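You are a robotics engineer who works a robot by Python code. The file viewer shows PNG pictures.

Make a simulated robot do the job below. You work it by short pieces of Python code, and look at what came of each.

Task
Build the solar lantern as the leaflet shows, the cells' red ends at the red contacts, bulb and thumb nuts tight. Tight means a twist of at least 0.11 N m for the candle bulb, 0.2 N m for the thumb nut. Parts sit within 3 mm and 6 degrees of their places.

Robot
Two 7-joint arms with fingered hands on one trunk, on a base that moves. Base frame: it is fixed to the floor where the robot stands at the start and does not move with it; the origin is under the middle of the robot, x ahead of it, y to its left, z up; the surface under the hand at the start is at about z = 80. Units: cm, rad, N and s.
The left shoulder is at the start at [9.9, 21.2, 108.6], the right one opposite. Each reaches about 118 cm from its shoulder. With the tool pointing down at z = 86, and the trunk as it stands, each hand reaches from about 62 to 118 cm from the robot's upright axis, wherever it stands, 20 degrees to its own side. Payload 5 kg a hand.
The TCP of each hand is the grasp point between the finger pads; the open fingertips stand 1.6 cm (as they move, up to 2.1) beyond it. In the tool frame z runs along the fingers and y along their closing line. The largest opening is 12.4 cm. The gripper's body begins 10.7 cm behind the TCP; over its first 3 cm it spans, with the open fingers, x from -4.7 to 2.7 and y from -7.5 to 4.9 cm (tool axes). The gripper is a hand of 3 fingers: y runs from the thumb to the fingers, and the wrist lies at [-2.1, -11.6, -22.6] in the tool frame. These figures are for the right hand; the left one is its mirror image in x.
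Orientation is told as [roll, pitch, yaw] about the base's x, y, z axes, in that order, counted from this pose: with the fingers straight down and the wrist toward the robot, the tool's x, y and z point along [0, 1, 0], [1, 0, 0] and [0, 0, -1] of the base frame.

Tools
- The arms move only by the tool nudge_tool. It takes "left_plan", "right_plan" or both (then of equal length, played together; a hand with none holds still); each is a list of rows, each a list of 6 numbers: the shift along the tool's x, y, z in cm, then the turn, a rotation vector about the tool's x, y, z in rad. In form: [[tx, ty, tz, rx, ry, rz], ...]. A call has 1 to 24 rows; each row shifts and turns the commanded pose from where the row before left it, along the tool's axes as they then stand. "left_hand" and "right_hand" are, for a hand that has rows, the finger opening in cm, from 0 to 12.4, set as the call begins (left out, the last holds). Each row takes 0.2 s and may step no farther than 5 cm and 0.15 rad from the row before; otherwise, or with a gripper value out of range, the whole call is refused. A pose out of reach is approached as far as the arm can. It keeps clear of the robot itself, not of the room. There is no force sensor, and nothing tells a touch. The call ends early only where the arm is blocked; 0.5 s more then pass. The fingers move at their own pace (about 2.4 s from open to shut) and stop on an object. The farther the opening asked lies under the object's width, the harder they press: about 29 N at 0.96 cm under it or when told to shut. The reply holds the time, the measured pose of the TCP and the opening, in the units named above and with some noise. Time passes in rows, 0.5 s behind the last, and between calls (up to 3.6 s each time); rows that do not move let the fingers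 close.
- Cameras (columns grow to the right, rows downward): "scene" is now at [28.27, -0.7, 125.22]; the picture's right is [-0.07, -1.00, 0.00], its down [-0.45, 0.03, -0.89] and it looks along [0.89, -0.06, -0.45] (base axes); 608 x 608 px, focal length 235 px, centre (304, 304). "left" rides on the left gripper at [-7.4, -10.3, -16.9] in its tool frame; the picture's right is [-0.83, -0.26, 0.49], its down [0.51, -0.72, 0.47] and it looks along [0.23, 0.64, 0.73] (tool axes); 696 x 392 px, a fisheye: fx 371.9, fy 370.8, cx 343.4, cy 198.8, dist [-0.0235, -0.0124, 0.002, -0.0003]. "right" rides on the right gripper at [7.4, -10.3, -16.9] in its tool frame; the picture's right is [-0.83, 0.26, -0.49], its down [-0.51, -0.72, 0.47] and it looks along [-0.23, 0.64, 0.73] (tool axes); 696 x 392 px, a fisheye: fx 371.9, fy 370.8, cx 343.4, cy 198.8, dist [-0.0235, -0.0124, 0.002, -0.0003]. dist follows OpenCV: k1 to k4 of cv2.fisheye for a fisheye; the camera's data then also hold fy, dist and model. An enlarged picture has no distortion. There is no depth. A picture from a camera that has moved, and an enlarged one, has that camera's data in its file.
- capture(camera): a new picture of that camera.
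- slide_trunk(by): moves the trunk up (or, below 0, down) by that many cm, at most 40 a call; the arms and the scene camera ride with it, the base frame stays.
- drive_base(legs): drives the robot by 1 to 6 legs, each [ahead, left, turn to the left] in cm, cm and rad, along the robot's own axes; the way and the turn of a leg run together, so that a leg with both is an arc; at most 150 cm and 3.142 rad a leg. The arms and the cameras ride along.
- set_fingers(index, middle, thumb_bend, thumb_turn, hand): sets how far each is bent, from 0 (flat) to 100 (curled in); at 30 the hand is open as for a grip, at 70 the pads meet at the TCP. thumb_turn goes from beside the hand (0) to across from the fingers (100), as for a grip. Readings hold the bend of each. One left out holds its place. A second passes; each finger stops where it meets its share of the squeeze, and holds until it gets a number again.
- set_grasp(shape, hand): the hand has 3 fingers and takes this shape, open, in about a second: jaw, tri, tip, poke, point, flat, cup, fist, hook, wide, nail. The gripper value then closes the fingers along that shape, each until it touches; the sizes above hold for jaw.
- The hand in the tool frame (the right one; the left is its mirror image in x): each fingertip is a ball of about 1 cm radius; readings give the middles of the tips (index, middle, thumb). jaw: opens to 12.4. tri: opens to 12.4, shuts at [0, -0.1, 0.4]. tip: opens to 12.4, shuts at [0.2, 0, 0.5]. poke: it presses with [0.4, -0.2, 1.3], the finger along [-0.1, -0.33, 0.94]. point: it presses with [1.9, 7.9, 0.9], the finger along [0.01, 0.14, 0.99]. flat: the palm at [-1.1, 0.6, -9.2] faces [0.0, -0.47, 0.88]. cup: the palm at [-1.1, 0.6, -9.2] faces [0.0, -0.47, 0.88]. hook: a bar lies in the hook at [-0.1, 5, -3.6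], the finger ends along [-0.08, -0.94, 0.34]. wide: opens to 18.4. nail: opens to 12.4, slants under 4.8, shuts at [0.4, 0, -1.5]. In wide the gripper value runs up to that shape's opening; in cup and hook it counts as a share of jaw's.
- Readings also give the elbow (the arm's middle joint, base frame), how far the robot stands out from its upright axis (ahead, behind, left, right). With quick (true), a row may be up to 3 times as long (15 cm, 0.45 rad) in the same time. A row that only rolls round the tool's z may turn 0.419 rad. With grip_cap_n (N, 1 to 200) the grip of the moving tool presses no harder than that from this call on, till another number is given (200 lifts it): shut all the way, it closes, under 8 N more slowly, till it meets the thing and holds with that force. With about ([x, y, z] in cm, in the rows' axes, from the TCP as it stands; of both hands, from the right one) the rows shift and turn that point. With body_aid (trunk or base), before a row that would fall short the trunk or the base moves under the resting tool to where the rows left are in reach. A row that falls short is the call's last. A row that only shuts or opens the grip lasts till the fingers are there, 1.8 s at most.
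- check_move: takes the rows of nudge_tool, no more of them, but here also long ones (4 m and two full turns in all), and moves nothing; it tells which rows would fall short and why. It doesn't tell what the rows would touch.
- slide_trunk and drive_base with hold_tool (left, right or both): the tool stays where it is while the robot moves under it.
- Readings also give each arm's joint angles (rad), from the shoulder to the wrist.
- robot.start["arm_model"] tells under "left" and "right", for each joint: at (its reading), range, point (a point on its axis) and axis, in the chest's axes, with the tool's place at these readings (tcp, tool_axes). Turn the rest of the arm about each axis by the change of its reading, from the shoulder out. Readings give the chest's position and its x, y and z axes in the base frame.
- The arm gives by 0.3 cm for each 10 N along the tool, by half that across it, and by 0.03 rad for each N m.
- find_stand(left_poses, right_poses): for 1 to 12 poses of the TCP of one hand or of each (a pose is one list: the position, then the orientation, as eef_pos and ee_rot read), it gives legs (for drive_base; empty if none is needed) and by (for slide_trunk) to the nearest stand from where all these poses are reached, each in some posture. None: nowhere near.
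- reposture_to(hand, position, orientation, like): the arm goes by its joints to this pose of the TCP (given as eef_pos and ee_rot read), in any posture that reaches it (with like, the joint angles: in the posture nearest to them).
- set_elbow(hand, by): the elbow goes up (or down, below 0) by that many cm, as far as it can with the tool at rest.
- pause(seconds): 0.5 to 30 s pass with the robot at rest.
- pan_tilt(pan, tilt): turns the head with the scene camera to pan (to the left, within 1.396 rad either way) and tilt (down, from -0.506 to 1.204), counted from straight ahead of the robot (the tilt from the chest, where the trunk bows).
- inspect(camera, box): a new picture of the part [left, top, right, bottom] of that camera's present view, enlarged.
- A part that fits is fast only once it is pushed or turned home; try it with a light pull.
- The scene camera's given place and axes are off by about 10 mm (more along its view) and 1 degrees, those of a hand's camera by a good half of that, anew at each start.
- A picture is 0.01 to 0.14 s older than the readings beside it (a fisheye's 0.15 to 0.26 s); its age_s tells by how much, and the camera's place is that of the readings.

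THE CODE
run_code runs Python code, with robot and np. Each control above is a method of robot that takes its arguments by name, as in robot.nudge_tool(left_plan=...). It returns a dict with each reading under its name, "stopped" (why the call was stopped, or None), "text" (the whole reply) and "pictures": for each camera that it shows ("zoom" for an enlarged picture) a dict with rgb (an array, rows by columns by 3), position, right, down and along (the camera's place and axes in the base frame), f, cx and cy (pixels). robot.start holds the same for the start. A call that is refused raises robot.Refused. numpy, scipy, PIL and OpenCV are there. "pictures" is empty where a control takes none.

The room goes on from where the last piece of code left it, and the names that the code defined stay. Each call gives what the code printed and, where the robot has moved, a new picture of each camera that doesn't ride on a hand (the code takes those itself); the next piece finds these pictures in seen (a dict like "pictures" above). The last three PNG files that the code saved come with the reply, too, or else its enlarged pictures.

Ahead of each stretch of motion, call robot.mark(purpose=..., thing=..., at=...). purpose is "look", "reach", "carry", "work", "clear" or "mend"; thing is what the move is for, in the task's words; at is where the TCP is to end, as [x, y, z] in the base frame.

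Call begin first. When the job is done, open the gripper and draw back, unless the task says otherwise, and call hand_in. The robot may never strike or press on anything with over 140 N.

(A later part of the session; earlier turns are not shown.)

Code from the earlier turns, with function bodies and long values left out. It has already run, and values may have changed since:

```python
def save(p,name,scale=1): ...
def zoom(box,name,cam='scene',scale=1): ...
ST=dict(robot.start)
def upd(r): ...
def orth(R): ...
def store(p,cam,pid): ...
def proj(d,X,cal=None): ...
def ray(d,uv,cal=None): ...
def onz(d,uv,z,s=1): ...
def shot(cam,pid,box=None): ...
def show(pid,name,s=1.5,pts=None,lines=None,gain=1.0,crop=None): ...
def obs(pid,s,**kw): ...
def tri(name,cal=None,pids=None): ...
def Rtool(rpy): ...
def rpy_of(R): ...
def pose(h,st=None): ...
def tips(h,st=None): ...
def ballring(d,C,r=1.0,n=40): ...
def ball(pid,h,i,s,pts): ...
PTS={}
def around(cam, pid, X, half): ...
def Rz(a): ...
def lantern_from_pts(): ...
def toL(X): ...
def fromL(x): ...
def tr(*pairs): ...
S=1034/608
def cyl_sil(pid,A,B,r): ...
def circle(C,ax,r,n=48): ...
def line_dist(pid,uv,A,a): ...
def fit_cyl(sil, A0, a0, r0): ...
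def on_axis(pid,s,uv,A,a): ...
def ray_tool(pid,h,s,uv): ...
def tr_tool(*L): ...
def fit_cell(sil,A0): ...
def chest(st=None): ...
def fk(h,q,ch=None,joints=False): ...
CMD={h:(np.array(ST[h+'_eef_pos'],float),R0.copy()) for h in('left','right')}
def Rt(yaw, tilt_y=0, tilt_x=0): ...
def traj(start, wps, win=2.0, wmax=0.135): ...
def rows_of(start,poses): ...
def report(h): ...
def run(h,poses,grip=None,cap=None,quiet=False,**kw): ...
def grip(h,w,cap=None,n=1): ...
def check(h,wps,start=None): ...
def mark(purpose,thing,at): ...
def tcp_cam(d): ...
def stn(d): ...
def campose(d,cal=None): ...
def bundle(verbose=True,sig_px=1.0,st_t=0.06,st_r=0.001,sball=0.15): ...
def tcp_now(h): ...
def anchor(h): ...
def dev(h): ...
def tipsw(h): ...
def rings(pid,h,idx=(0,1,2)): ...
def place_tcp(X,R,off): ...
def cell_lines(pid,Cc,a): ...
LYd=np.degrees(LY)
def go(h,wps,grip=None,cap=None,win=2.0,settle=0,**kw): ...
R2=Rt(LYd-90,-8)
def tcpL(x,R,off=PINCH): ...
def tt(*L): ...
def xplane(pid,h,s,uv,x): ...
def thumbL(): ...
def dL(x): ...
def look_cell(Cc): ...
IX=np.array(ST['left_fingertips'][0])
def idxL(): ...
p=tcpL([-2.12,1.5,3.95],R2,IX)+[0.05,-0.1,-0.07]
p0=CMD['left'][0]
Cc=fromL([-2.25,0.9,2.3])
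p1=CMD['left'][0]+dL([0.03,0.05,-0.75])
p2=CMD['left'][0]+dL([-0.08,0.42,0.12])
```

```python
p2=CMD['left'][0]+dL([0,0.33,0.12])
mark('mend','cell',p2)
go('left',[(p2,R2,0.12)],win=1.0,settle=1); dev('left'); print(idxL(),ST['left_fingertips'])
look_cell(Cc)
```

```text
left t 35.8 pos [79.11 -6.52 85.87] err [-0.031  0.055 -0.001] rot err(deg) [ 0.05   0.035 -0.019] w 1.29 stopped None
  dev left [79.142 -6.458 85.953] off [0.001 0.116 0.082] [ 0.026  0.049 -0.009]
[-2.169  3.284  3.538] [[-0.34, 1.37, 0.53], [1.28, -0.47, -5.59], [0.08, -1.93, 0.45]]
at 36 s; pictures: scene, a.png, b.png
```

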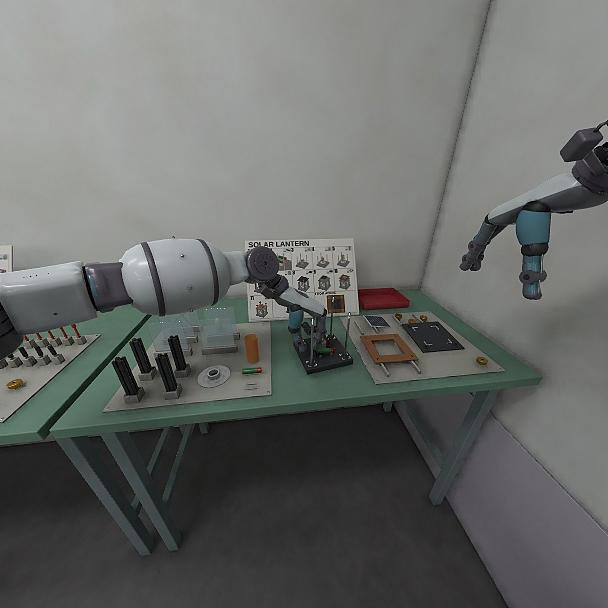

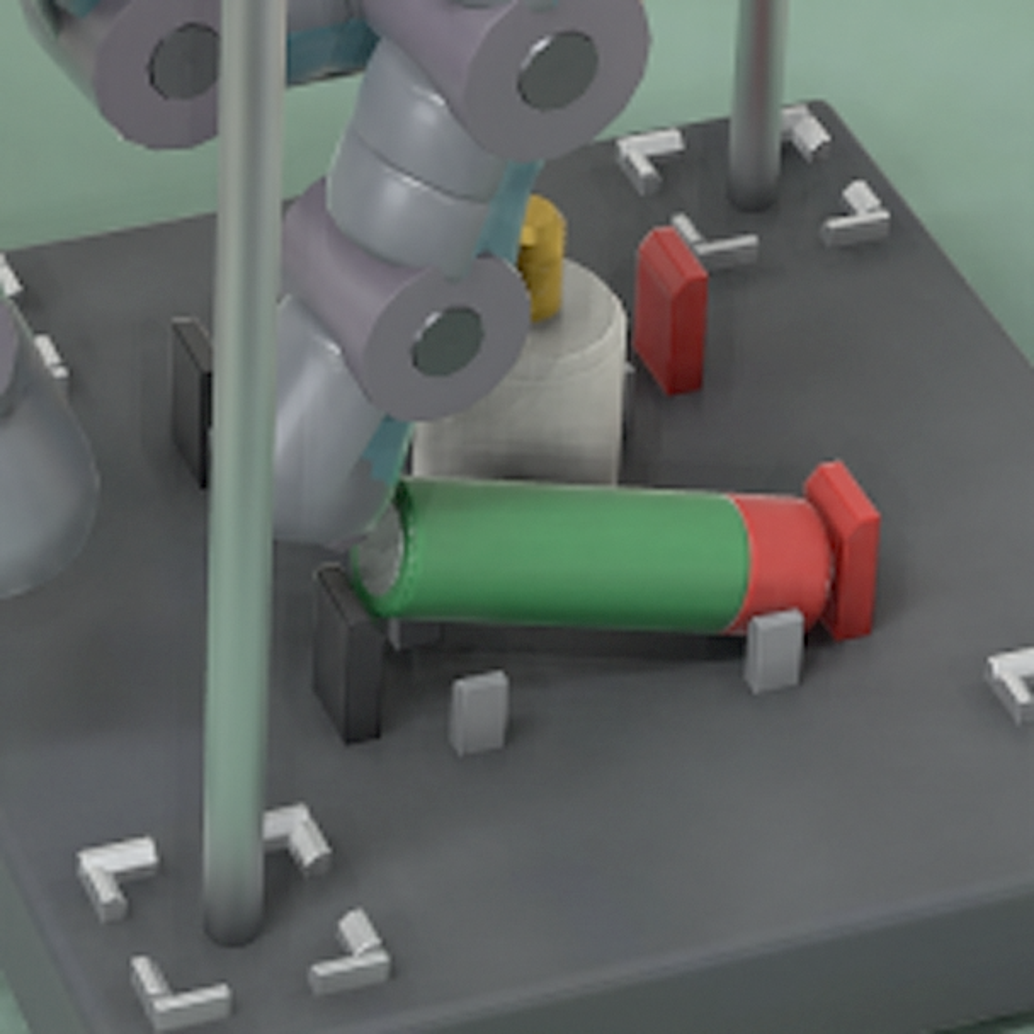

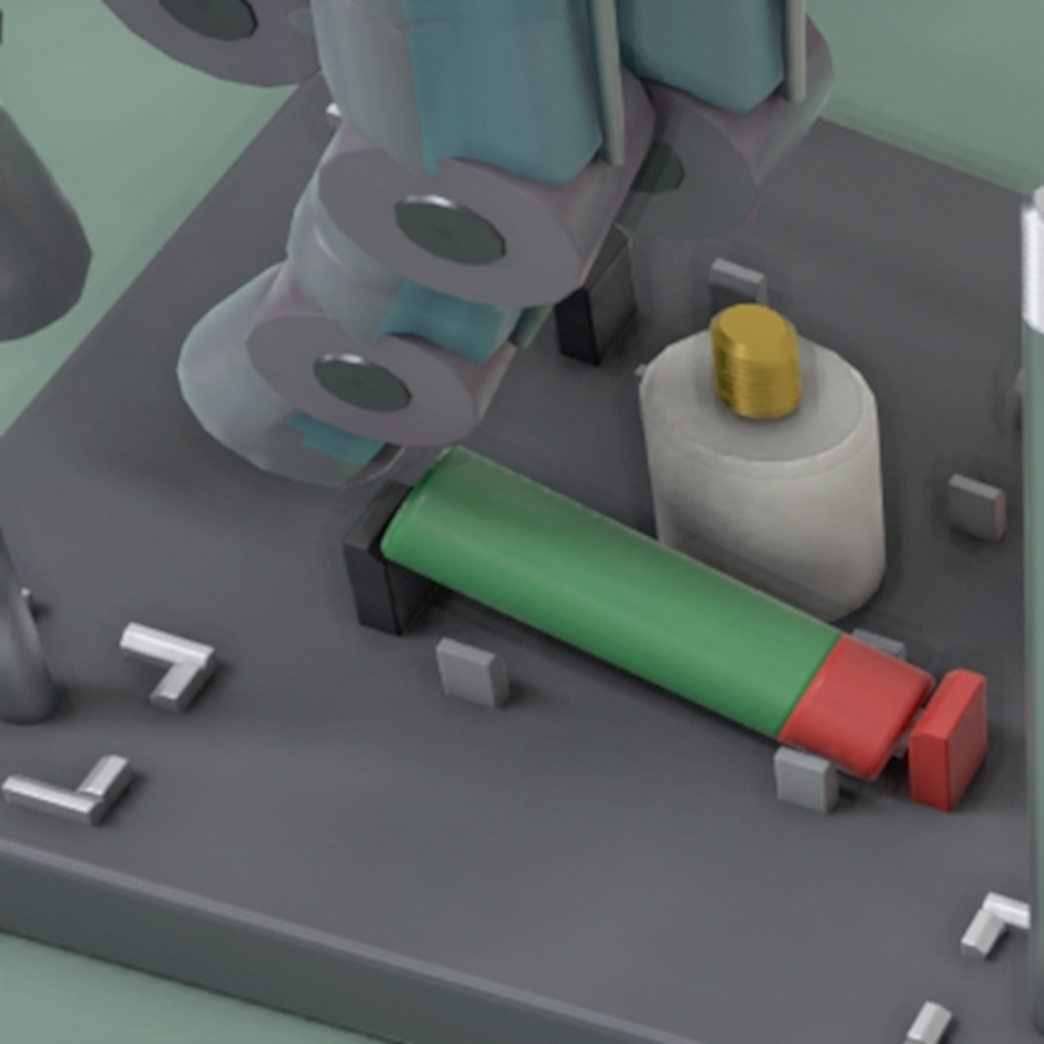

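```python
def sph(c,r,n=60):
    i=np.arange(n)+0.5; ph=np.arccos(1-2*i/n); th=np.pi*(1+5**0.5)*i
    return np.array(c)+r*np.c_[np.cos(th)*np.sin(ph),np.sin(th)*np.sin(ph),np.cos(ph)]
def cylx(c,r,hl):
    t=np.linspace(0,2*np.pi,16,endpoint=False); return np.array([[c[0]+x,c[1]+r*np.cos(a),c[2]+r*np.sin(a)] for x in np.linspace(-hl,hl,5) for a in t])
def caps(a,b,r,n=4): return np.vstack([sph(np.array(a)+(np.array(b)-np.array(a))*t,r,30) for t in np.linspace(0,1,n)])
def hand_model(w,h='left',shape='tip'):
    e=(w-1.6)/2
    it=np.array([-0.25,1.75+e,0.51]); iD=np.array([-0.35,2.7+e*0.82,-1.25]); iP=np.array([-0.65,3.65+e*0.5,-4.25]); iM=np.array([-1.6,3.5,-9.8])
    tt_=np.array([0,-1.84-e,0.44]); tI=np.array([0.1,-3.2-e*0.75,-2.1]); tM=np.array([0.2,-4.4-e*0.25,-6.0])
    P={'itip':sph(it,0.92,120),'idist':np.vstack([caps(it,iD,0.86),cylx(iD,0.87,1.1)]),'iprox':np.vstack([caps(iD,iP,0.9),cylx(iP,1.0,1.25),caps(iP,iM,1.15),sph(iM,1.4)]),
       'ttip':sph(tt_,1.1,120),'tdist':np.vstack([caps(tt_,tI,1.05),cylx(tI,1.15,1.5),caps(tI,tM,1.2),cylx(tM,1.3,2.0)]),
       'tbase':np.vstack([sph([-0.2,-3.9,-8.6],2.3,150),sph([-0.5,-3.8,-10.3],2.3,150),sph([-0.8,-3.7,-12],1.9)])}
    if shape=='tip': P['mid']=np.vstack([cylx([1.4,0.4,-3.9],0.87,1.1),cylx([1.4,3.6,-4.1],1.0,1.25),caps([1.4,3.6,-4.1],[1.0,4,-9.9],1.15),sph([1.3,-0.45,-5.6],0.92)])
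    else: P['mid']=np.vstack([sph(it+[1.85,0,0],0.92),cylx(iD+[1.9,0,0],0.87,1.1),cylx(iP+[2.1,0,0],1.0,1.25),caps(iP+[2.1,0,0],[1.0,4,-9.9],1.15)])
    g=[]
    for x in np.linspace(-2.7,4.7,9):
        for y in np.linspace(-9,4.9,15):
            z0=(-9.1 if x<=3.7 else -10.7) if y>-0.6 else (-11.2 if y>-4.5 else -11.2+(y+4.5)*0.6)
            g+=[[x,y,z0-d] for d in(0,0.8,1.6,2.4)]
    P['palm']=np.array(g)
    if h=='right': P={k:v*[-1,1,1] for k,v in P.items()}
    return P
def sd_cyl(X,c,r,z0,z1):
    a=np.hypot(X[:,0]-c[0],X[:,1]-c[1])-r; b=np.maximum(X[:,2]-z1,z0-X[:,2]); return np.minimum(np.maximum(a,b),0)+np.hypot(np.maximum(a,0),np.maximum(b,0))
def sd_box(X,c,hs):
    q=np.abs(X-c)-hs; return np.linalg.norm(np.maximum(q,0),axis=1)+np.minimum(q.max(1),0)
def obst(X):
    o={'rod':np.min([sd_cyl(X,(a,b),0.3,0,14.35) for a in(-5,5) for b in(-5,5)],0),'socket':np.minimum(sd_cyl(X,(0.03,-0.02),1.1,0,3.03),sd_cyl(X,(0.03,-0.02),0.4,0,4.3)),
       'contact':np.min([sd_box(X,np.array([a,b,0.88]),np.array([0.5,0.19,0.88])) for a in(-2.23,2.27) for b in(-2.77,2.77)],0),
       'peg':np.min([sd_box(X,np.array([a+d,b,0.48]),np.array([0.1,0.26,0.48])) for a in(-2.23,2.27) for d in(-0.9,0.9) for b in(-1.65,1.65)],0)}
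    return o
def clearL(pL,RL,P,detail=False):
    out={}
    for k,v in P.items():
        o=obst(pL+v@RL.T); kk=min(o,key=lambda n:o[n].min()); out[k]=(round(float(o[kk].min()),2),kk)
    return out if detail else min(v[0] for v in out.values())
Po=hand_model(2.3); Pc=hand_model(1.3)
ax=np.array([0.011,0.961,0.275]); NEG=np.array([-2.11,2.39,2.10])
res=[]
for psi in(0,6,12,18):
  for al in(-9,-6,-3,0,3):
    for be in(-5,0,5,10,15):
      for s in(0.55,):
        RL=Rt(psi,al,be); pc=NEG-ax*s+[0,0,0.12]; pL=pc-RL@np.array([-0.12,-0.05,0.47])
        res.append((min(clearL(pL,RL,Po),clearL(pL,RL,Pc)),psi,al,be,s))
res.sort(reverse=True)
for r in res[:8]:
    RL=Rt(*r[1:4]); pL=NEG-ax*r[4]+[0,0,0.12]-RL@np.array([-0.12,-0.05,0.47]); print(r,'z axis',RL[:,2],clearL(pL,RL,Pc,True))
```

```text
(0.12, 18, 3, 10, 0.55) z axis [-0.181 -0.005 -0.983] {'itip': (0.22, 'peg'), 'idist': (0.12, 'socket'), 'iprox': (0.62, 'socket'), 'ttip': (0.42, 'peg'), 'tdist': (0.57, 'peg'), 'tbase': (1.89, 'rod'), 'mid': (0.58, 'rod'), 'palm': (0.14, 'rod')}
(0.1, 18, 3, 0, 0.55) z axis [-0.016  0.05  -0.999] {'itip': (0.31, 'socket'), 'idist': (0.12, 'socket'), 'iprox': (0.7, 'socket'), 'ttip': (0.15, 'peg'), 'tdist': (0.32, 'peg'), 'tbase': (2.23, 'rod'), 'mid': (1.71, 'rod'), 'palm': (0.1, 'rod')}
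(0.1, 12, -6, 5, 0.55) z axis [-0.064 -0.12  -0.991] {'itip': (0.13, 'socket'), 'idist': (0.1, 'socket'), 'iprox': (0.62, 'socket'), 'ttip': (0.28, 'peg'), 'tdist': (0.39, 'rod'), 'tbase': (0.32, 'rod'), 'mid': (1.33, 'rod'), 'palm': (0.14, 'rod')}
(0.07, 18, 3, 5, 0.55) z axis [-0.099  0.023 -0.995] {'itip': (0.32, 'socket'), 'idist': (0.15, 'socket'), 'iprox': (0.63, 'socket'), 'ttip': (0.28, 'peg'), 'tdist': (0.46, 'peg'), 'tbase': (2.08, 'rod'), 'mid': (1.4, 'rod'), 'palm': (0.07, 'rod')}
(0.07, 18, -6, 15, 0.55) z axis [-0.215 -0.176 -0.961] {'itip': (0.07, 'peg'), 'idist': (0.26, 'peg'), 'iprox': (0.43, 'rod'), 'ttip': (0.53, 'contact'), 'tdist': (0.39, 'rod'), 'tbase': (0.4, 'rod'), 'mid': (0.37, 'rod'), 'palm': (0.11, 'rod')}
(0.07, 18, -6, 10, 0.55) z axis [-0.133 -0.152 -0.979] {'itip': (0.19, 'peg'), 'idist': (0.3, 'socket'), 'iprox': (0.81, 'socket'), 'ttip': (0.4, 'peg'), 'tdist': (0.5, 'rod'), 'tbase': (0.4, 'rod'), 'mid': (0.95, 'rod'), 'palm': (0.07, 'rod')}
(0.07, 18, -6, 5, 0.55) z axis [-0.051 -0.126 -0.991] {'itip': (0.3, 'socket'), 'idist': (0.3, 'socket'), 'iprox': (0.87, 'socket'), 'ttip': (0.26, 'peg'), 'tdist': (0.49, 'peg'), 'tbase': (0.67, 'rod'), 'mid': (1.43, 'rod'), 'palm': (0.07, 'rod')}
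(0.07, 18, -6, 0, 0.55) z axis [ 0.032 -0.099 -0.995] {'itip': (0.32, 'socket'), 'idist': (0.38, 'socket'), 'iprox': (0.92, 'socket'), 'ttip': (0.13, 'peg'), 'tdist': (0.42, 'peg'), 'tbase': (1.07, 'rod'), 'mid': (1.1, 'rod'), 'palm': (0.07, 'rod')}
at 36 s; pictures: none, as the robot has not moved
```

```python
RODP=np.array([[a,b,z] for a in(-5,5) for b in(-5,5) for z in np.arange(8,14.4,0.3525)])
def palm_clear(pL,RL,h='left',pts=None,r=0.3):
    X=((RODP if pts is None else pts)-pL)@RL
    if h=='right': X=X*[-1,1,1]
    B=[((-2.7,3.7),(-0.6,4.9),-9.1),((-2.7,4.7),(-0.6,4.9),-10.7),((-2.7,4.7),(-4.5,-0.6),-11.2),((-2.7,4.7),(-6.5,-4.5),-11.6),((-2.7,4.7),(-12,-6.5),-12.8)]
    d=[]
    for (x0,x1),(y0,y1),z in B:
        d.append(sd_box(X,np.array([(x0+x1)/2,(y0+y1)/2,z-5]),np.array([(x1-x0)/2+r,(y1-y0)/2+r,5])).min())
    return min(d)
def clearL(pL,RL,P,detail=False,h='left'):
    out={}
    for k,v in P.items():
        if k=='palm': out[k]=(round(float(palm_clear(pL,RL,h)),2),'rod'); continue
        o=obst(pL+v@RL.T); kk=min(o,key=lambda n:o[n].min()); out[k]=(round(float(o[kk].min()),2),kk)
    return out if detail else min(v[0] for v in out.values())
for h,sg in(('left',1),('right',-1)):
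    Po=hand_model(2.3,h); Pc=hand_model(1.3,h); res=[]; off=np.array([-0.12*sg,-0.05,0.47])
    for psi in(0,8,14,20,26):
      for al in(-4,0,3,6,9,12):
        for be in(-5,0,5,10,15):
            s=0.6; RL=Rt(psi,al,be); pL=NEG-ax*s+[0,0,0.15]-RL@off
            res.append((min(clearL(pL,RL,Po,h=h),clearL(pL,RL,Pc,h=h)),psi,al,be,s))
    res.sort(reverse=True); print(h)
    for r in res[:5]:
        RL=Rt(*r[1:4]); pL=NEG-ax*r[4]+[0,0,0.15]-RL@off; print(r,clearL(pL,RL,Po,True,h))
```

```text
left
(0.25, 26, 6, 5, 0.6) {'itip': (0.68, 'socket'), 'idist': (0.58, 'socket'), 'iprox': (1.07, 'socket'), 'ttip': (0.6, 'peg'), 'tdist': (0.61, 'peg'), 'tbase': (1.77, 'rod'), 'mid': (1.51, 'rod'), 'palm': (0.27, 'rod')}
(0.21, 26, 6, 10, 0.6) {'itip': (0.58, 'peg'), 'idist': (0.66, 'socket'), 'iprox': (0.8, 'contact'), 'ttip': (0.73, 'peg'), 'tdist': (0.75, 'peg'), 'tbase': (2.42, 'rod'), 'mid': (0.65, 'rod'), 'palm': (0.3, 'rod')}
(0.2, 26, 12, 10, 0.6) {'itip': (0.6, 'peg'), 'idist': (0.56, 'socket'), 'iprox': (0.74, 'contact'), 'ttip': (0.73, 'peg'), 'tdist': (0.75, 'peg'), 'tbase': (1.76, 'rod'), 'mid': (0.71, 'rod'), 'palm': (0.33, 'rod')}
(0.2, 26, 9, 10, 0.6) {'itip': (0.59, 'peg'), 'idist': (0.61, 'socket'), 'iprox': (0.77, 'contact'), 'ttip': (0.74, 'peg'), 'tdist': (0.75, 'peg'), 'tbase': (2.08, 'rod'), 'mid': (0.64, 'rod'), 'palm': (0.32, 'rod')}
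(0.16, 26, 6, 0, 0.6) {'itip': (0.67, 'socket'), 'idist': (0.56, 'socket'), 'iprox': (1.05, 'socket'), 'ttip': (0.47, 'peg'), 'tdist': (0.48, 'peg'), 'tbase': (1.23, 'rod'), 'mid': (1.82, 'rod'), 'palm': (0.27, 'rod')}
right
(0.29, 14, 0, 5, 0.6) {'itip': (0.47, 'socket'), 'idist': (0.55, 'socket'), 'iprox': (1.14, 'socket'), 'ttip': (0.56, 'peg'), 'tdist': (0.63, 'peg'), 'tbase': (0.92, 'rod'), 'mid': (1.28, 'socket'), 'palm': (0.83, 'rod')}
(0.24, 20, 0, 5, 0.6) {'itip': (0.67, 'contact'), 'idist': (0.77, 'socket'), 'iprox': (1.26, 'contact'), 'ttip': (0.58, 'peg'), 'tdist': (0.61, 'peg'), 'tbase': (1.2, 'rod'), 'mid': (1.26, 'socket'), 'palm': (0.42, 'rod')}
(0.24, 20, -4, 5, 0.6) {'itip': (0.66, 'socket'), 'idist': (0.76, 'socket'), 'iprox': (1.28, 'contact'), 'ttip': (0.6, 'peg'), 'tdist': (0.61, 'peg'), 'tbase': (0.49, 'rod'), 'mid': (1.43, 'socket'), 'palm': (0.24, 'rod')}
(0.22, 14, 6, 10, 0.6) {'itip': (0.5, 'socket'), 'idist': (0.45, 'socket'), 'iprox': (0.84, 'contact'), 'ttip': (0.68, 'peg'), 'tdist': (0.77, 'peg'), 'tbase': (2.0, 'rod'), 'mid': (0.92, 'socket'), 'palm': (0.22, 'rod')}
(0.21, 20, -4, 10, 0.6) {'itip': (0.54, 'peg'), 'idist': (0.69, 'peg'), 'iprox': (1.0, 'contact'), 'ttip': (0.73, 'peg'), 'tdist': (0.74, 'peg'), 'tbase': (0.23, 'rod'), 'mid': (0.79, 'rod'), 'palm': (0.24, 'rod')}
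at 36 s; pictures: none, as the robot has not moved
```

```python
def pinch_pose(psi,al,be,h,si=0.32,up=0.15):
    RL=Rt(psi,al,be); y=RL[:,1]; yp=y-ax*np.dot(y,ax); k=1.62/np.linalg.norm(yp)
    s=si+k*np.dot(y,ax); sg=1 if h=='left' else -1
    return NEG-ax*s+[0,0,up]-RL@np.array([-0.12*sg,-0.05,0.47]),RL,s
for h in('left','right'):
    Po=hand_model(2.3,h); Pc=hand_model(1.45,h); res=[]
    for psi in(0,5,10,15,20):
      for al in(-4,0,3,6,9,12):
        for be in(-5,0,5,10,15):
            pL,RL,s=pinch_pose(psi,al,be,h)
            res.append((min(clearL(pL,RL,Po,h=h),clearL(pL,RL,Pc,h=h)),psi,al,be,round(s,2)))
    res.sort(reverse=True); print(h)
    for r in res[:6]:
        pL,RL,s=pinch_pose(*r[1:4],h); print(r,clearL(pL,RL,Po,True,h))
```

```text
left
(-0.02, 20, 3, 10, np.float64(0.82)) {'itip': (0.24, 'socket'), 'idist': (0.21, 'socket'), 'iprox': (0.7, 'socket'), 'ttip': (0.7, 'peg'), 'tdist': (0.75, 'peg'), 'tbase': (2.22, 'rod'), 'mid': (0.69, 'rod'), 'palm': (0.04, 'rod')}
(-0.02, 15, 6, -5, np.float64(0.78)) {'itip': (0.06, 'socket'), 'idist': (0.1, 'socket'), 'iprox': (0.6, 'socket'), 'ttip': (0.32, 'peg'), 'tdist': (0.32, 'peg'), 'tbase': (1.57, 'rod'), 'mid': (1.85, 'rod'), 'palm': (0.11, 'rod')}
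(-0.02, 15, 3, 10, np.float64(0.68)) {'itip': (0.2, 'socket'), 'idist': (0.1, 'socket'), 'iprox': (0.59, 'socket'), 'ttip': (0.72, 'peg'), 'tdist': (0.74, 'peg'), 'tbase': (1.9, 'rod'), 'mid': (0.65, 'rod'), 'palm': (0.13, 'rod')}
(-0.05, 20, 6, 5, np.float64(0.87)) {'itip': (0.2, 'socket'), 'idist': (0.06, 'socket'), 'iprox': (0.55, 'socket'), 'ttip': (0.58, 'peg'), 'tdist': (0.62, 'peg'), 'tbase': (1.65, 'rod'), 'mid': (1.61, 'rod'), 'palm': (0.37, 'rod')}
(-0.05, 20, 6, -5, np.float64(0.93)) {'itip': (0.1, 'socket'), 'idist': (0.13, 'socket'), 'iprox': (0.64, 'socket'), 'ttip': (0.34, 'peg'), 'tdist': (0.4, 'peg'), 'tbase': (1.04, 'rod'), 'mid': (1.94, 'rod'), 'palm': (0.35, 'rod')}
(-0.05, 15, 6, 0, np.float64(0.76)) {'itip': (0.11, 'socket'), 'idist': (-0.02, 'socket'), 'iprox': (0.52, 'socket'), 'ttip': (0.45, 'peg'), 'tdist': (0.46, 'peg'), 'tbase': (1.69, 'rod'), 'mid': (2.06, 'rod'), 'palm': (0.11, 'rod')}
right
(0.32, 15, 0, 5, np.float64(0.71)) {'itip': (0.4, 'socket'), 'idist': (0.48, 'socket'), 'iprox': (1.08, 'socket'), 'ttip': (0.58, 'peg'), 'tdist': (0.6, 'peg'), 'tbase': (1.07, 'rod'), 'mid': (1.25, 'socket'), 'palm': (0.65, 'rod')}
(0.29, 10, 0, 5, np.float64(0.57)) {'itip': (0.35, 'socket'), 'idist': (0.42, 'socket'), 'iprox': (0.98, 'socket'), 'ttip': (0.56, 'peg'), 'tdist': (0.64, 'peg'), 'tbase': (0.7, 'rod'), 'mid': (1.32, 'socket'), 'palm': (0.73, 'rod')}
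(0.26, 20, -4, 5, np.float64(0.85)) {'itip': (0.43, 'socket'), 'idist': (0.53, 'socket'), 'iprox': (1.15, 'contact'), 'ttip': (0.57, 'peg'), 'tdist': (0.63, 'peg'), 'tbase': (0.72, 'rod'), 'mid': (1.35, 'socket'), 'palm': (0.45, 'rod')}
(0.24, 20, -4, 0, np.float64(0.9)) {'itip': (0.39, 'socket'), 'idist': (0.49, 'socket'), 'iprox': (1.15, 'socket'), 'ttip': (0.46, 'peg'), 'tdist': (0.54, 'peg'), 'tbase': (1.24, 'rod'), 'mid': (1.46, 'socket'), 'palm': (0.5, 'rod')}
(0.23, 20, 0, 5, np.float64(0.86)) {'itip': (0.44, 'socket'), 'idist': (0.53, 'socket'), 'iprox': (1.15, 'socket'), 'ttip': (0.58, 'peg'), 'tdist': (0.62, 'peg'), 'tbase': (1.45, 'rod'), 'mid': (1.2, 'socket'), 'palm': (0.23, 'rod')}
(0.23, 15, 6, 10, np.float64(0.69)) {'itip': (0.45, 'socket'), 'idist': (0.41, 'socket'), 'iprox': (0.83, 'contact'), 'ttip': (0.68, 'peg'), 'tdist': (0.75, 'peg'), 'tbase': (2.12, 'rod'), 'mid': (0.9, 'socket'), 'palm': (0.23, 'rod')}
at 36 s; pictures: none, as the robot has not moved
```

```python
P5=hand_model(5.9); 
for al in(6,9,12,15,18):
    RL=Rt(-90,al); out=[]
    for zc in(1.8,4,7,10,13):
        pL=np.array([2.27,0,zc])-RL@np.array([0.05,-0.2,1.15]); d=clearL(pL,RL,P5,True); d.pop('itip'); d.pop('ttip'); d.pop('idist'); k=min(d,key=lambda n:d[n][0]); out.append((k,d[k]))
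    print(al,out)
print(tr(('s0e',S,(415,591)),('l0e',1.5,(404,662))),tr(('s0e',S,(661,569)),('l0e',1.5,(635,515))))
ZT=80.46
cF=fit_cell([('s0e',S,[(340,445),(650,418),(345,565),(680,535)]),('l0e',1.5,[(250,579),(540,389),(322,677),(617,487)])],[75.3,9]); print(cF)
eF=[on_axis('l0e',1.5,(268,638),*cF[:2]),on_axis('s0e',S,(745,470),*cF[:2])]; CELLF=np.mean(eF,0); print(eF,CELLF)
```

```text
6 [('palm', (-0.34, 'rod')), ('palm', (0.25, 'rod')), ('mid', (0.41, 'rod')), ('mid', (0.66, 'rod')), ('tdist', (1.47, 'rod'))]
9 [('palm', (-0.11, 'rod')), ('palm', (0.59, 'rod')), ('mid', (0.66, 'rod')), ('mid', (0.89, 'rod')), ('tdist', (1.6, 'rod'))]
12 [('tdist', (0.09, 'contact')), ('mid', (0.93, 'rod')), ('mid', (0.93, 'rod')), ('mid', (1.13, 'rod')), ('tdist', (1.73, 'rod'))]
15 [('tdist', (0.09, 'contact')), ('mid', (1.18, 'rod')), ('mid', (1.18, 'rod')), ('mid', (1.36, 'rod')), ('tdist', (1.86, 'rod'))]
18 [('palm', (-0.01, 'rod')), ('palm', (0.67, 'rod')), ('mid', (1.43, 'rod')), ('mid', (1.6, 'rod')), ('tdist', (1.96, 'rod'))]
(array([74.342, 10.296, 80.457]), array([0.007, 0.007])) (array([74.531,  7.349, 80.465]), array([0.006, 0.006]))
(array([75.262,  9.   , 81.168]), array([-0.07 ,  0.998,  0.   ]), np.float64(0.7082266979551283), array([ 0.002, -0.001,  0.002,  0.007, -0.004,  0.003, -0.004, -0.003]))
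[array([75.093, 11.412, 81.168]), array([75.448,  6.367, 81.168])] [75.27   8.889 81.168]
at 36 s; pictures: none, as the robot has not moved
```

```python
anchor('left')
R3=Rt(4.0-90,13.5); p0=CMD['left'][0]
G2=CELLF+[0,0,0.85]-R3@np.array([0,-0.08,0.52]); print(G2)
mark('reach','cell',G2)
go('left',[(p0+[0,0,4],R2,2.0),(p0+[0,0.5,13.5],R2,4.0),([76,7,98.5],Rt(-83,8),3.5),(G2+[0,0,10],R3,3.0)],quiet=True)
go('left',[(G2+[0,0,2.5],R3,1.6),(G2+[0,0,0.1],R3,0.9)],grip=6.3,cap=8,settle=1); dev('left'); print(tipsw('left')-CELLF,ST['left_elbow'])
around('scene','s2',CELLF,26); show('s2','a.png',s=1.7,gain=1.3,lines=rings('s2','left',(0,2))+cell_lines('s2',CELLF,cF[1]))
around('left','l2',CELLF,80); show('l2','b.png',gain=1.3,lines=rings('l2','left',(0,2))+cell_lines('l2',CELLF,cF[1]))
```

```text
anchor left [79.142 -6.458 85.953] shift [0.001 0.116 0.082] [ 0.026  0.049 -0.009]
[75.155  8.801 82.524]
left t 41.2 pos [75.21  8.7  82.76] err [ 0.055 -0.101  0.136] rot err(deg) [-0.117  0.027  0.056] w 5.99 stopped None
  dev left [75.227  8.737 82.685] off [ 0.072 -0.064  0.061] [-0.233  0.095  0.214]
[[ 0.356 -4.326  1.021]
 [-0.129  0.335  7.249]
 [-0.213  3.995  1.019]] [44.09, 55.06, 109.7]
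at 41 s; pictures: scene, a.png, b.png
```

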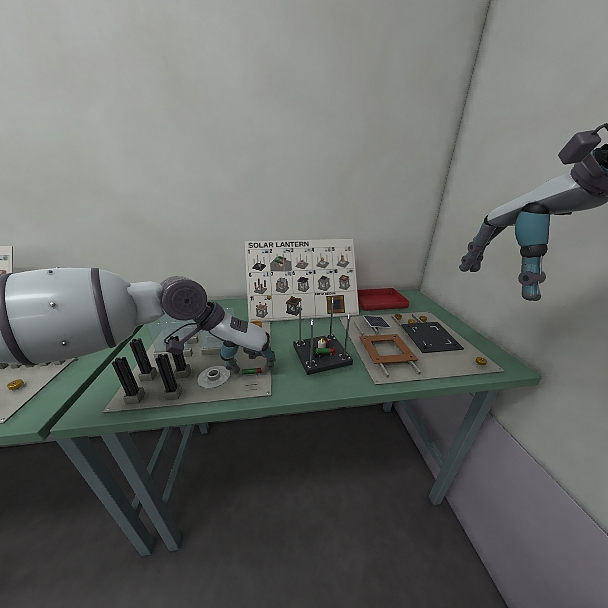

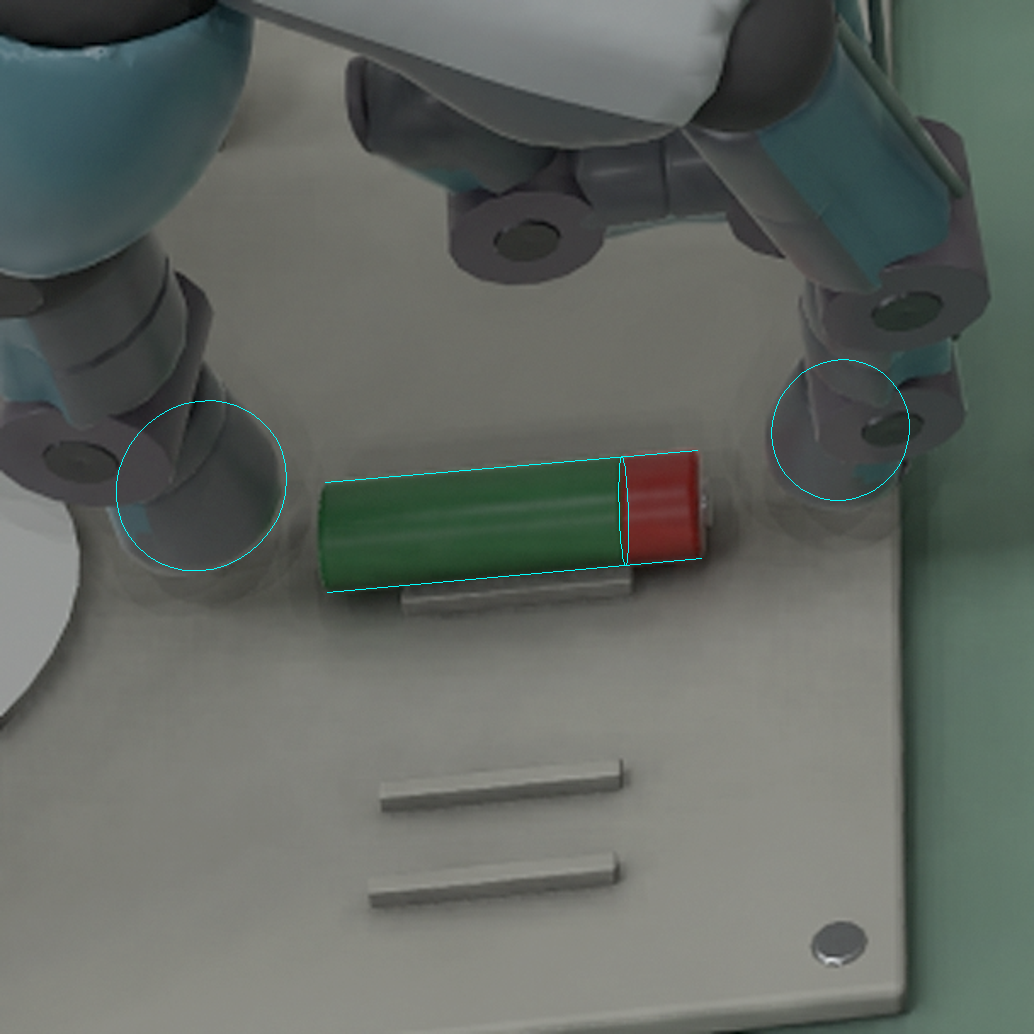

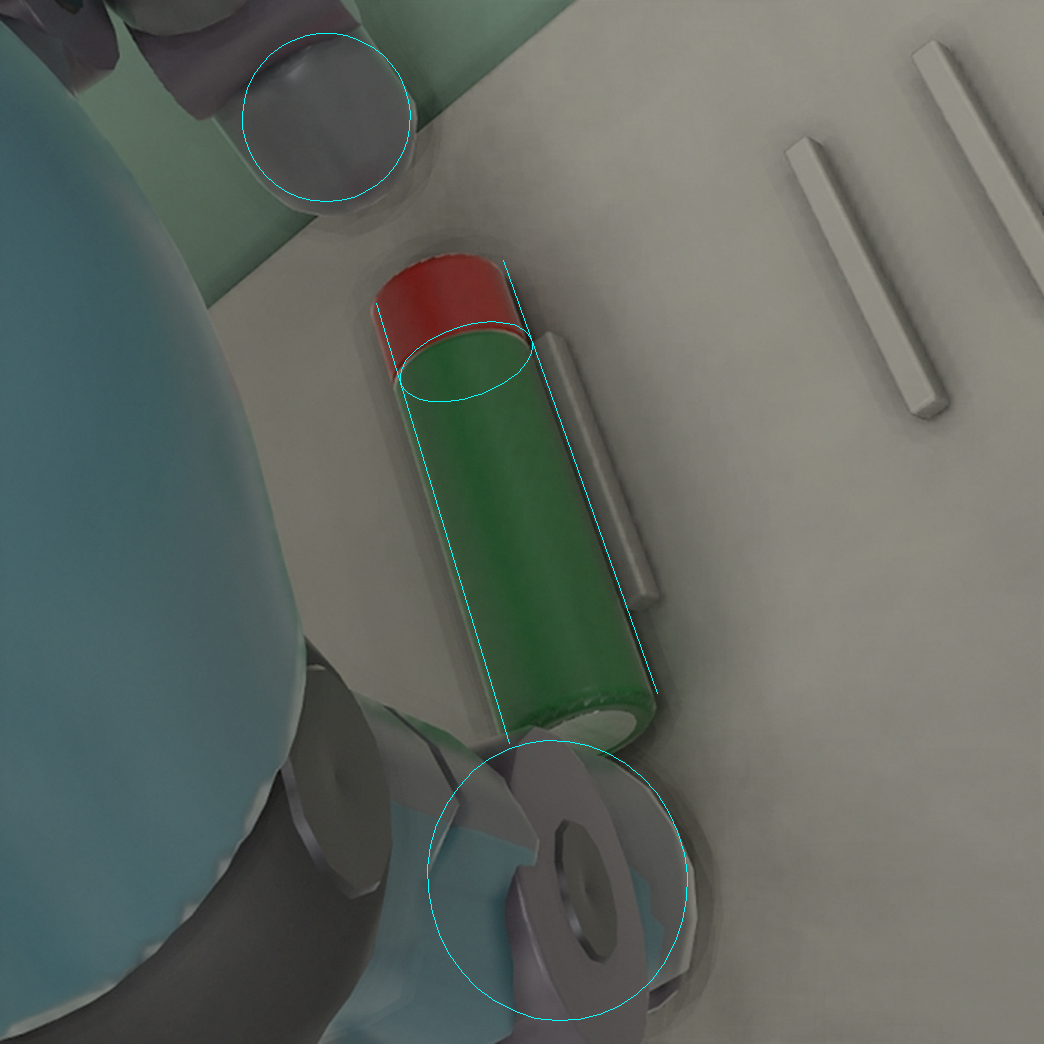

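```python
p=CMD['left'][0]+[-0.03,0.18,-0.22]
mark('reach','cell',p)
run('left',[(p,R3)],quiet=True); grip('left',0,cap=8); dev('left'); print(tipsw('left')-CELLF)
around('scene','s2',CELLF,26); show('s2','a.png',s=1.7,gain=1.5,lines=rings('s2','left',(0,2))+cell_lines('s2',CELLF,cF[1]))
around('left','l2',CELLF,80); show('l2','b.png',gain=1.5,lines=rings('l2','left',(0,2))+cell_lines('l2',CELLF,cF[1]))
```

```text
left t 43.3 pos [75.2   8.9  82.36] err [ 0.075 -0.081 -0.044] rot err(deg) [-0.117  0.027  0.056] w 4.52 stopped None
  tips [[-0.05, 3.06, 0.49], [1.31, -0.51, -6.3], [-0.06, -3.44, 0.28]] bend [55.0, 96.0, 55.0, 100.0]
  dev left [75.161  8.81  82.465] off [ 0.036 -0.171  0.061] [-0.198  0.066  0.135]
[[ 0.177 -3.129  0.819]
 [-0.335  0.437  7.727]
 [-0.351  3.351  0.999]]
at 43 s; pictures: scene, a.png, b.png
```

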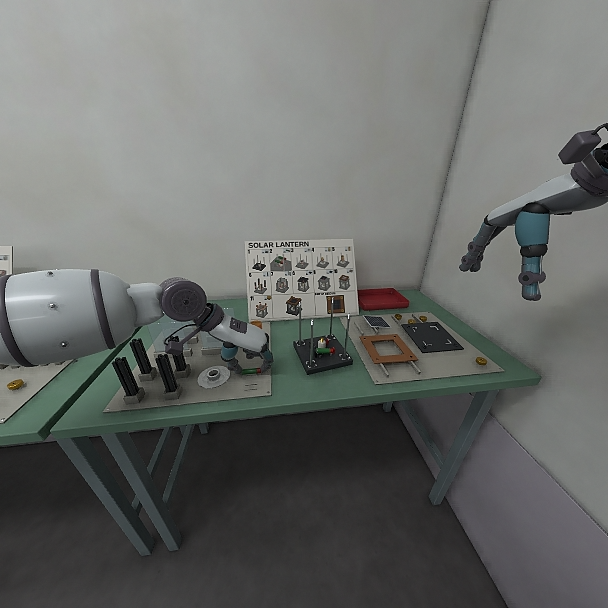

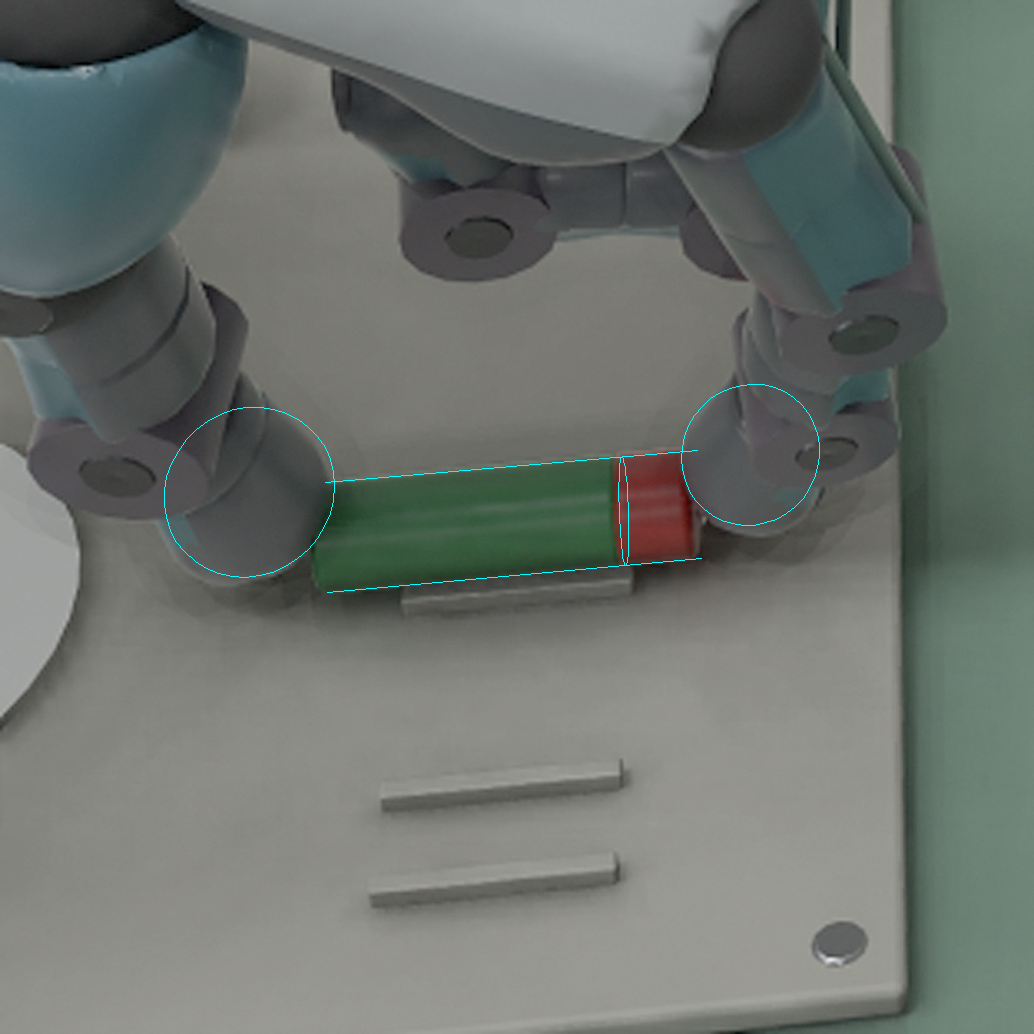

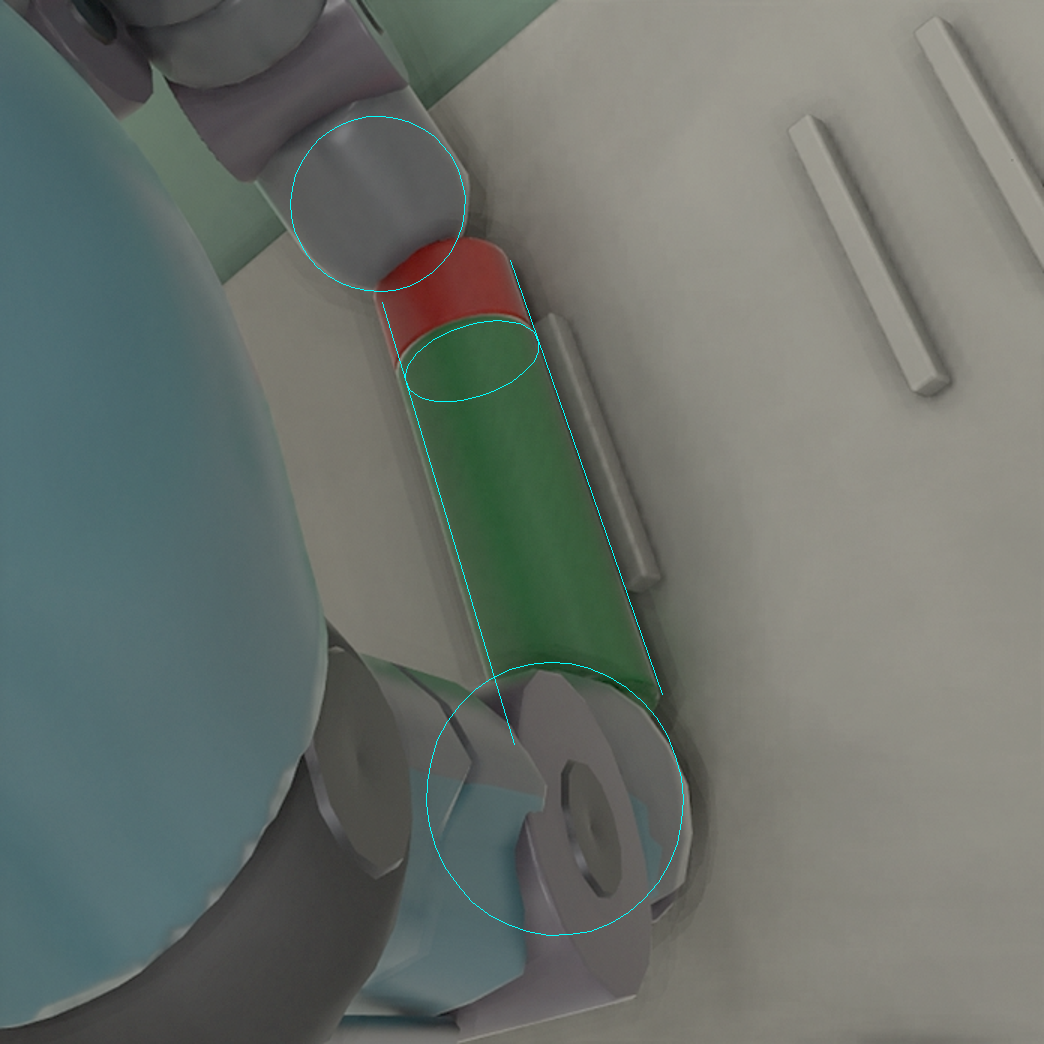

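```python
pg,Rg=tcp_now('left'); cell_t=Rg.T@(CELLF+0.1*cF[1]+[0,0,0.05]-pg); print(cell_t)
R4=Rt(LYd-90,13.5); P4=place_tcp(fromL([2.27,0,5.6]),R4,cell_t)
mark('carry','cell',P4); p0=CMD['left'][0]
go('left',[(p0+[0,0,2.0],R3,1.0)])
if ST['left_width']>4.3:
    go('left',[(p0+[0,-0.5,9],R3,3.0),([77,3.5,99.8],Rt(-82,13.5),4.0),([P4[0]-0.5,P4[1],100.5],R4,3.5),([P4[0],P4[1],96],R4,2.5),(P4+[0,0,1],R4,2.5),(P4,R4,1.0)],settle=1); dev('left')
    pg,Rg=tcp_now('left'); A0=pg+Rg@cell_t; a0=-Rg[:,1]
    around('scene','s5x',A0,20); show('s5x','a.png',s=1.7,gain=1.4,lines=cell_lines('s5x',A0,a0))
    around('right','r5x',A0,35); show('r5x','b.png',gain=1.4,lines=cell_lines('r5x',A0,a0))
    around('left','l5x',A0,70); show('l5x','c.png',gain=1.4,lines=cell_lines('l5x',A0,a0),pts={'stud':PTS['stud']})
```

```text
[-0.178 -0.176  1.239]
left t 44.5 pos [75.17  8.93 84.38] err [ 0.045 -0.051 -0.024] rot err(deg) [-0.117  0.027  0.056] w 4.43 stopped None
left t 48.3 pos [ 84.03 -10.38  88.71] err [-0.097 -0.211 -0.073] rot err(deg) [0.158 0.077 0.095] w 4.43 stopped None
  dev left [ 84.046 -10.318  88.774] off [-0.081 -0.149 -0.009] [0.08  0.097 0.139]
at 48 s; pictures: scene, a.png, b.png, c.png
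```

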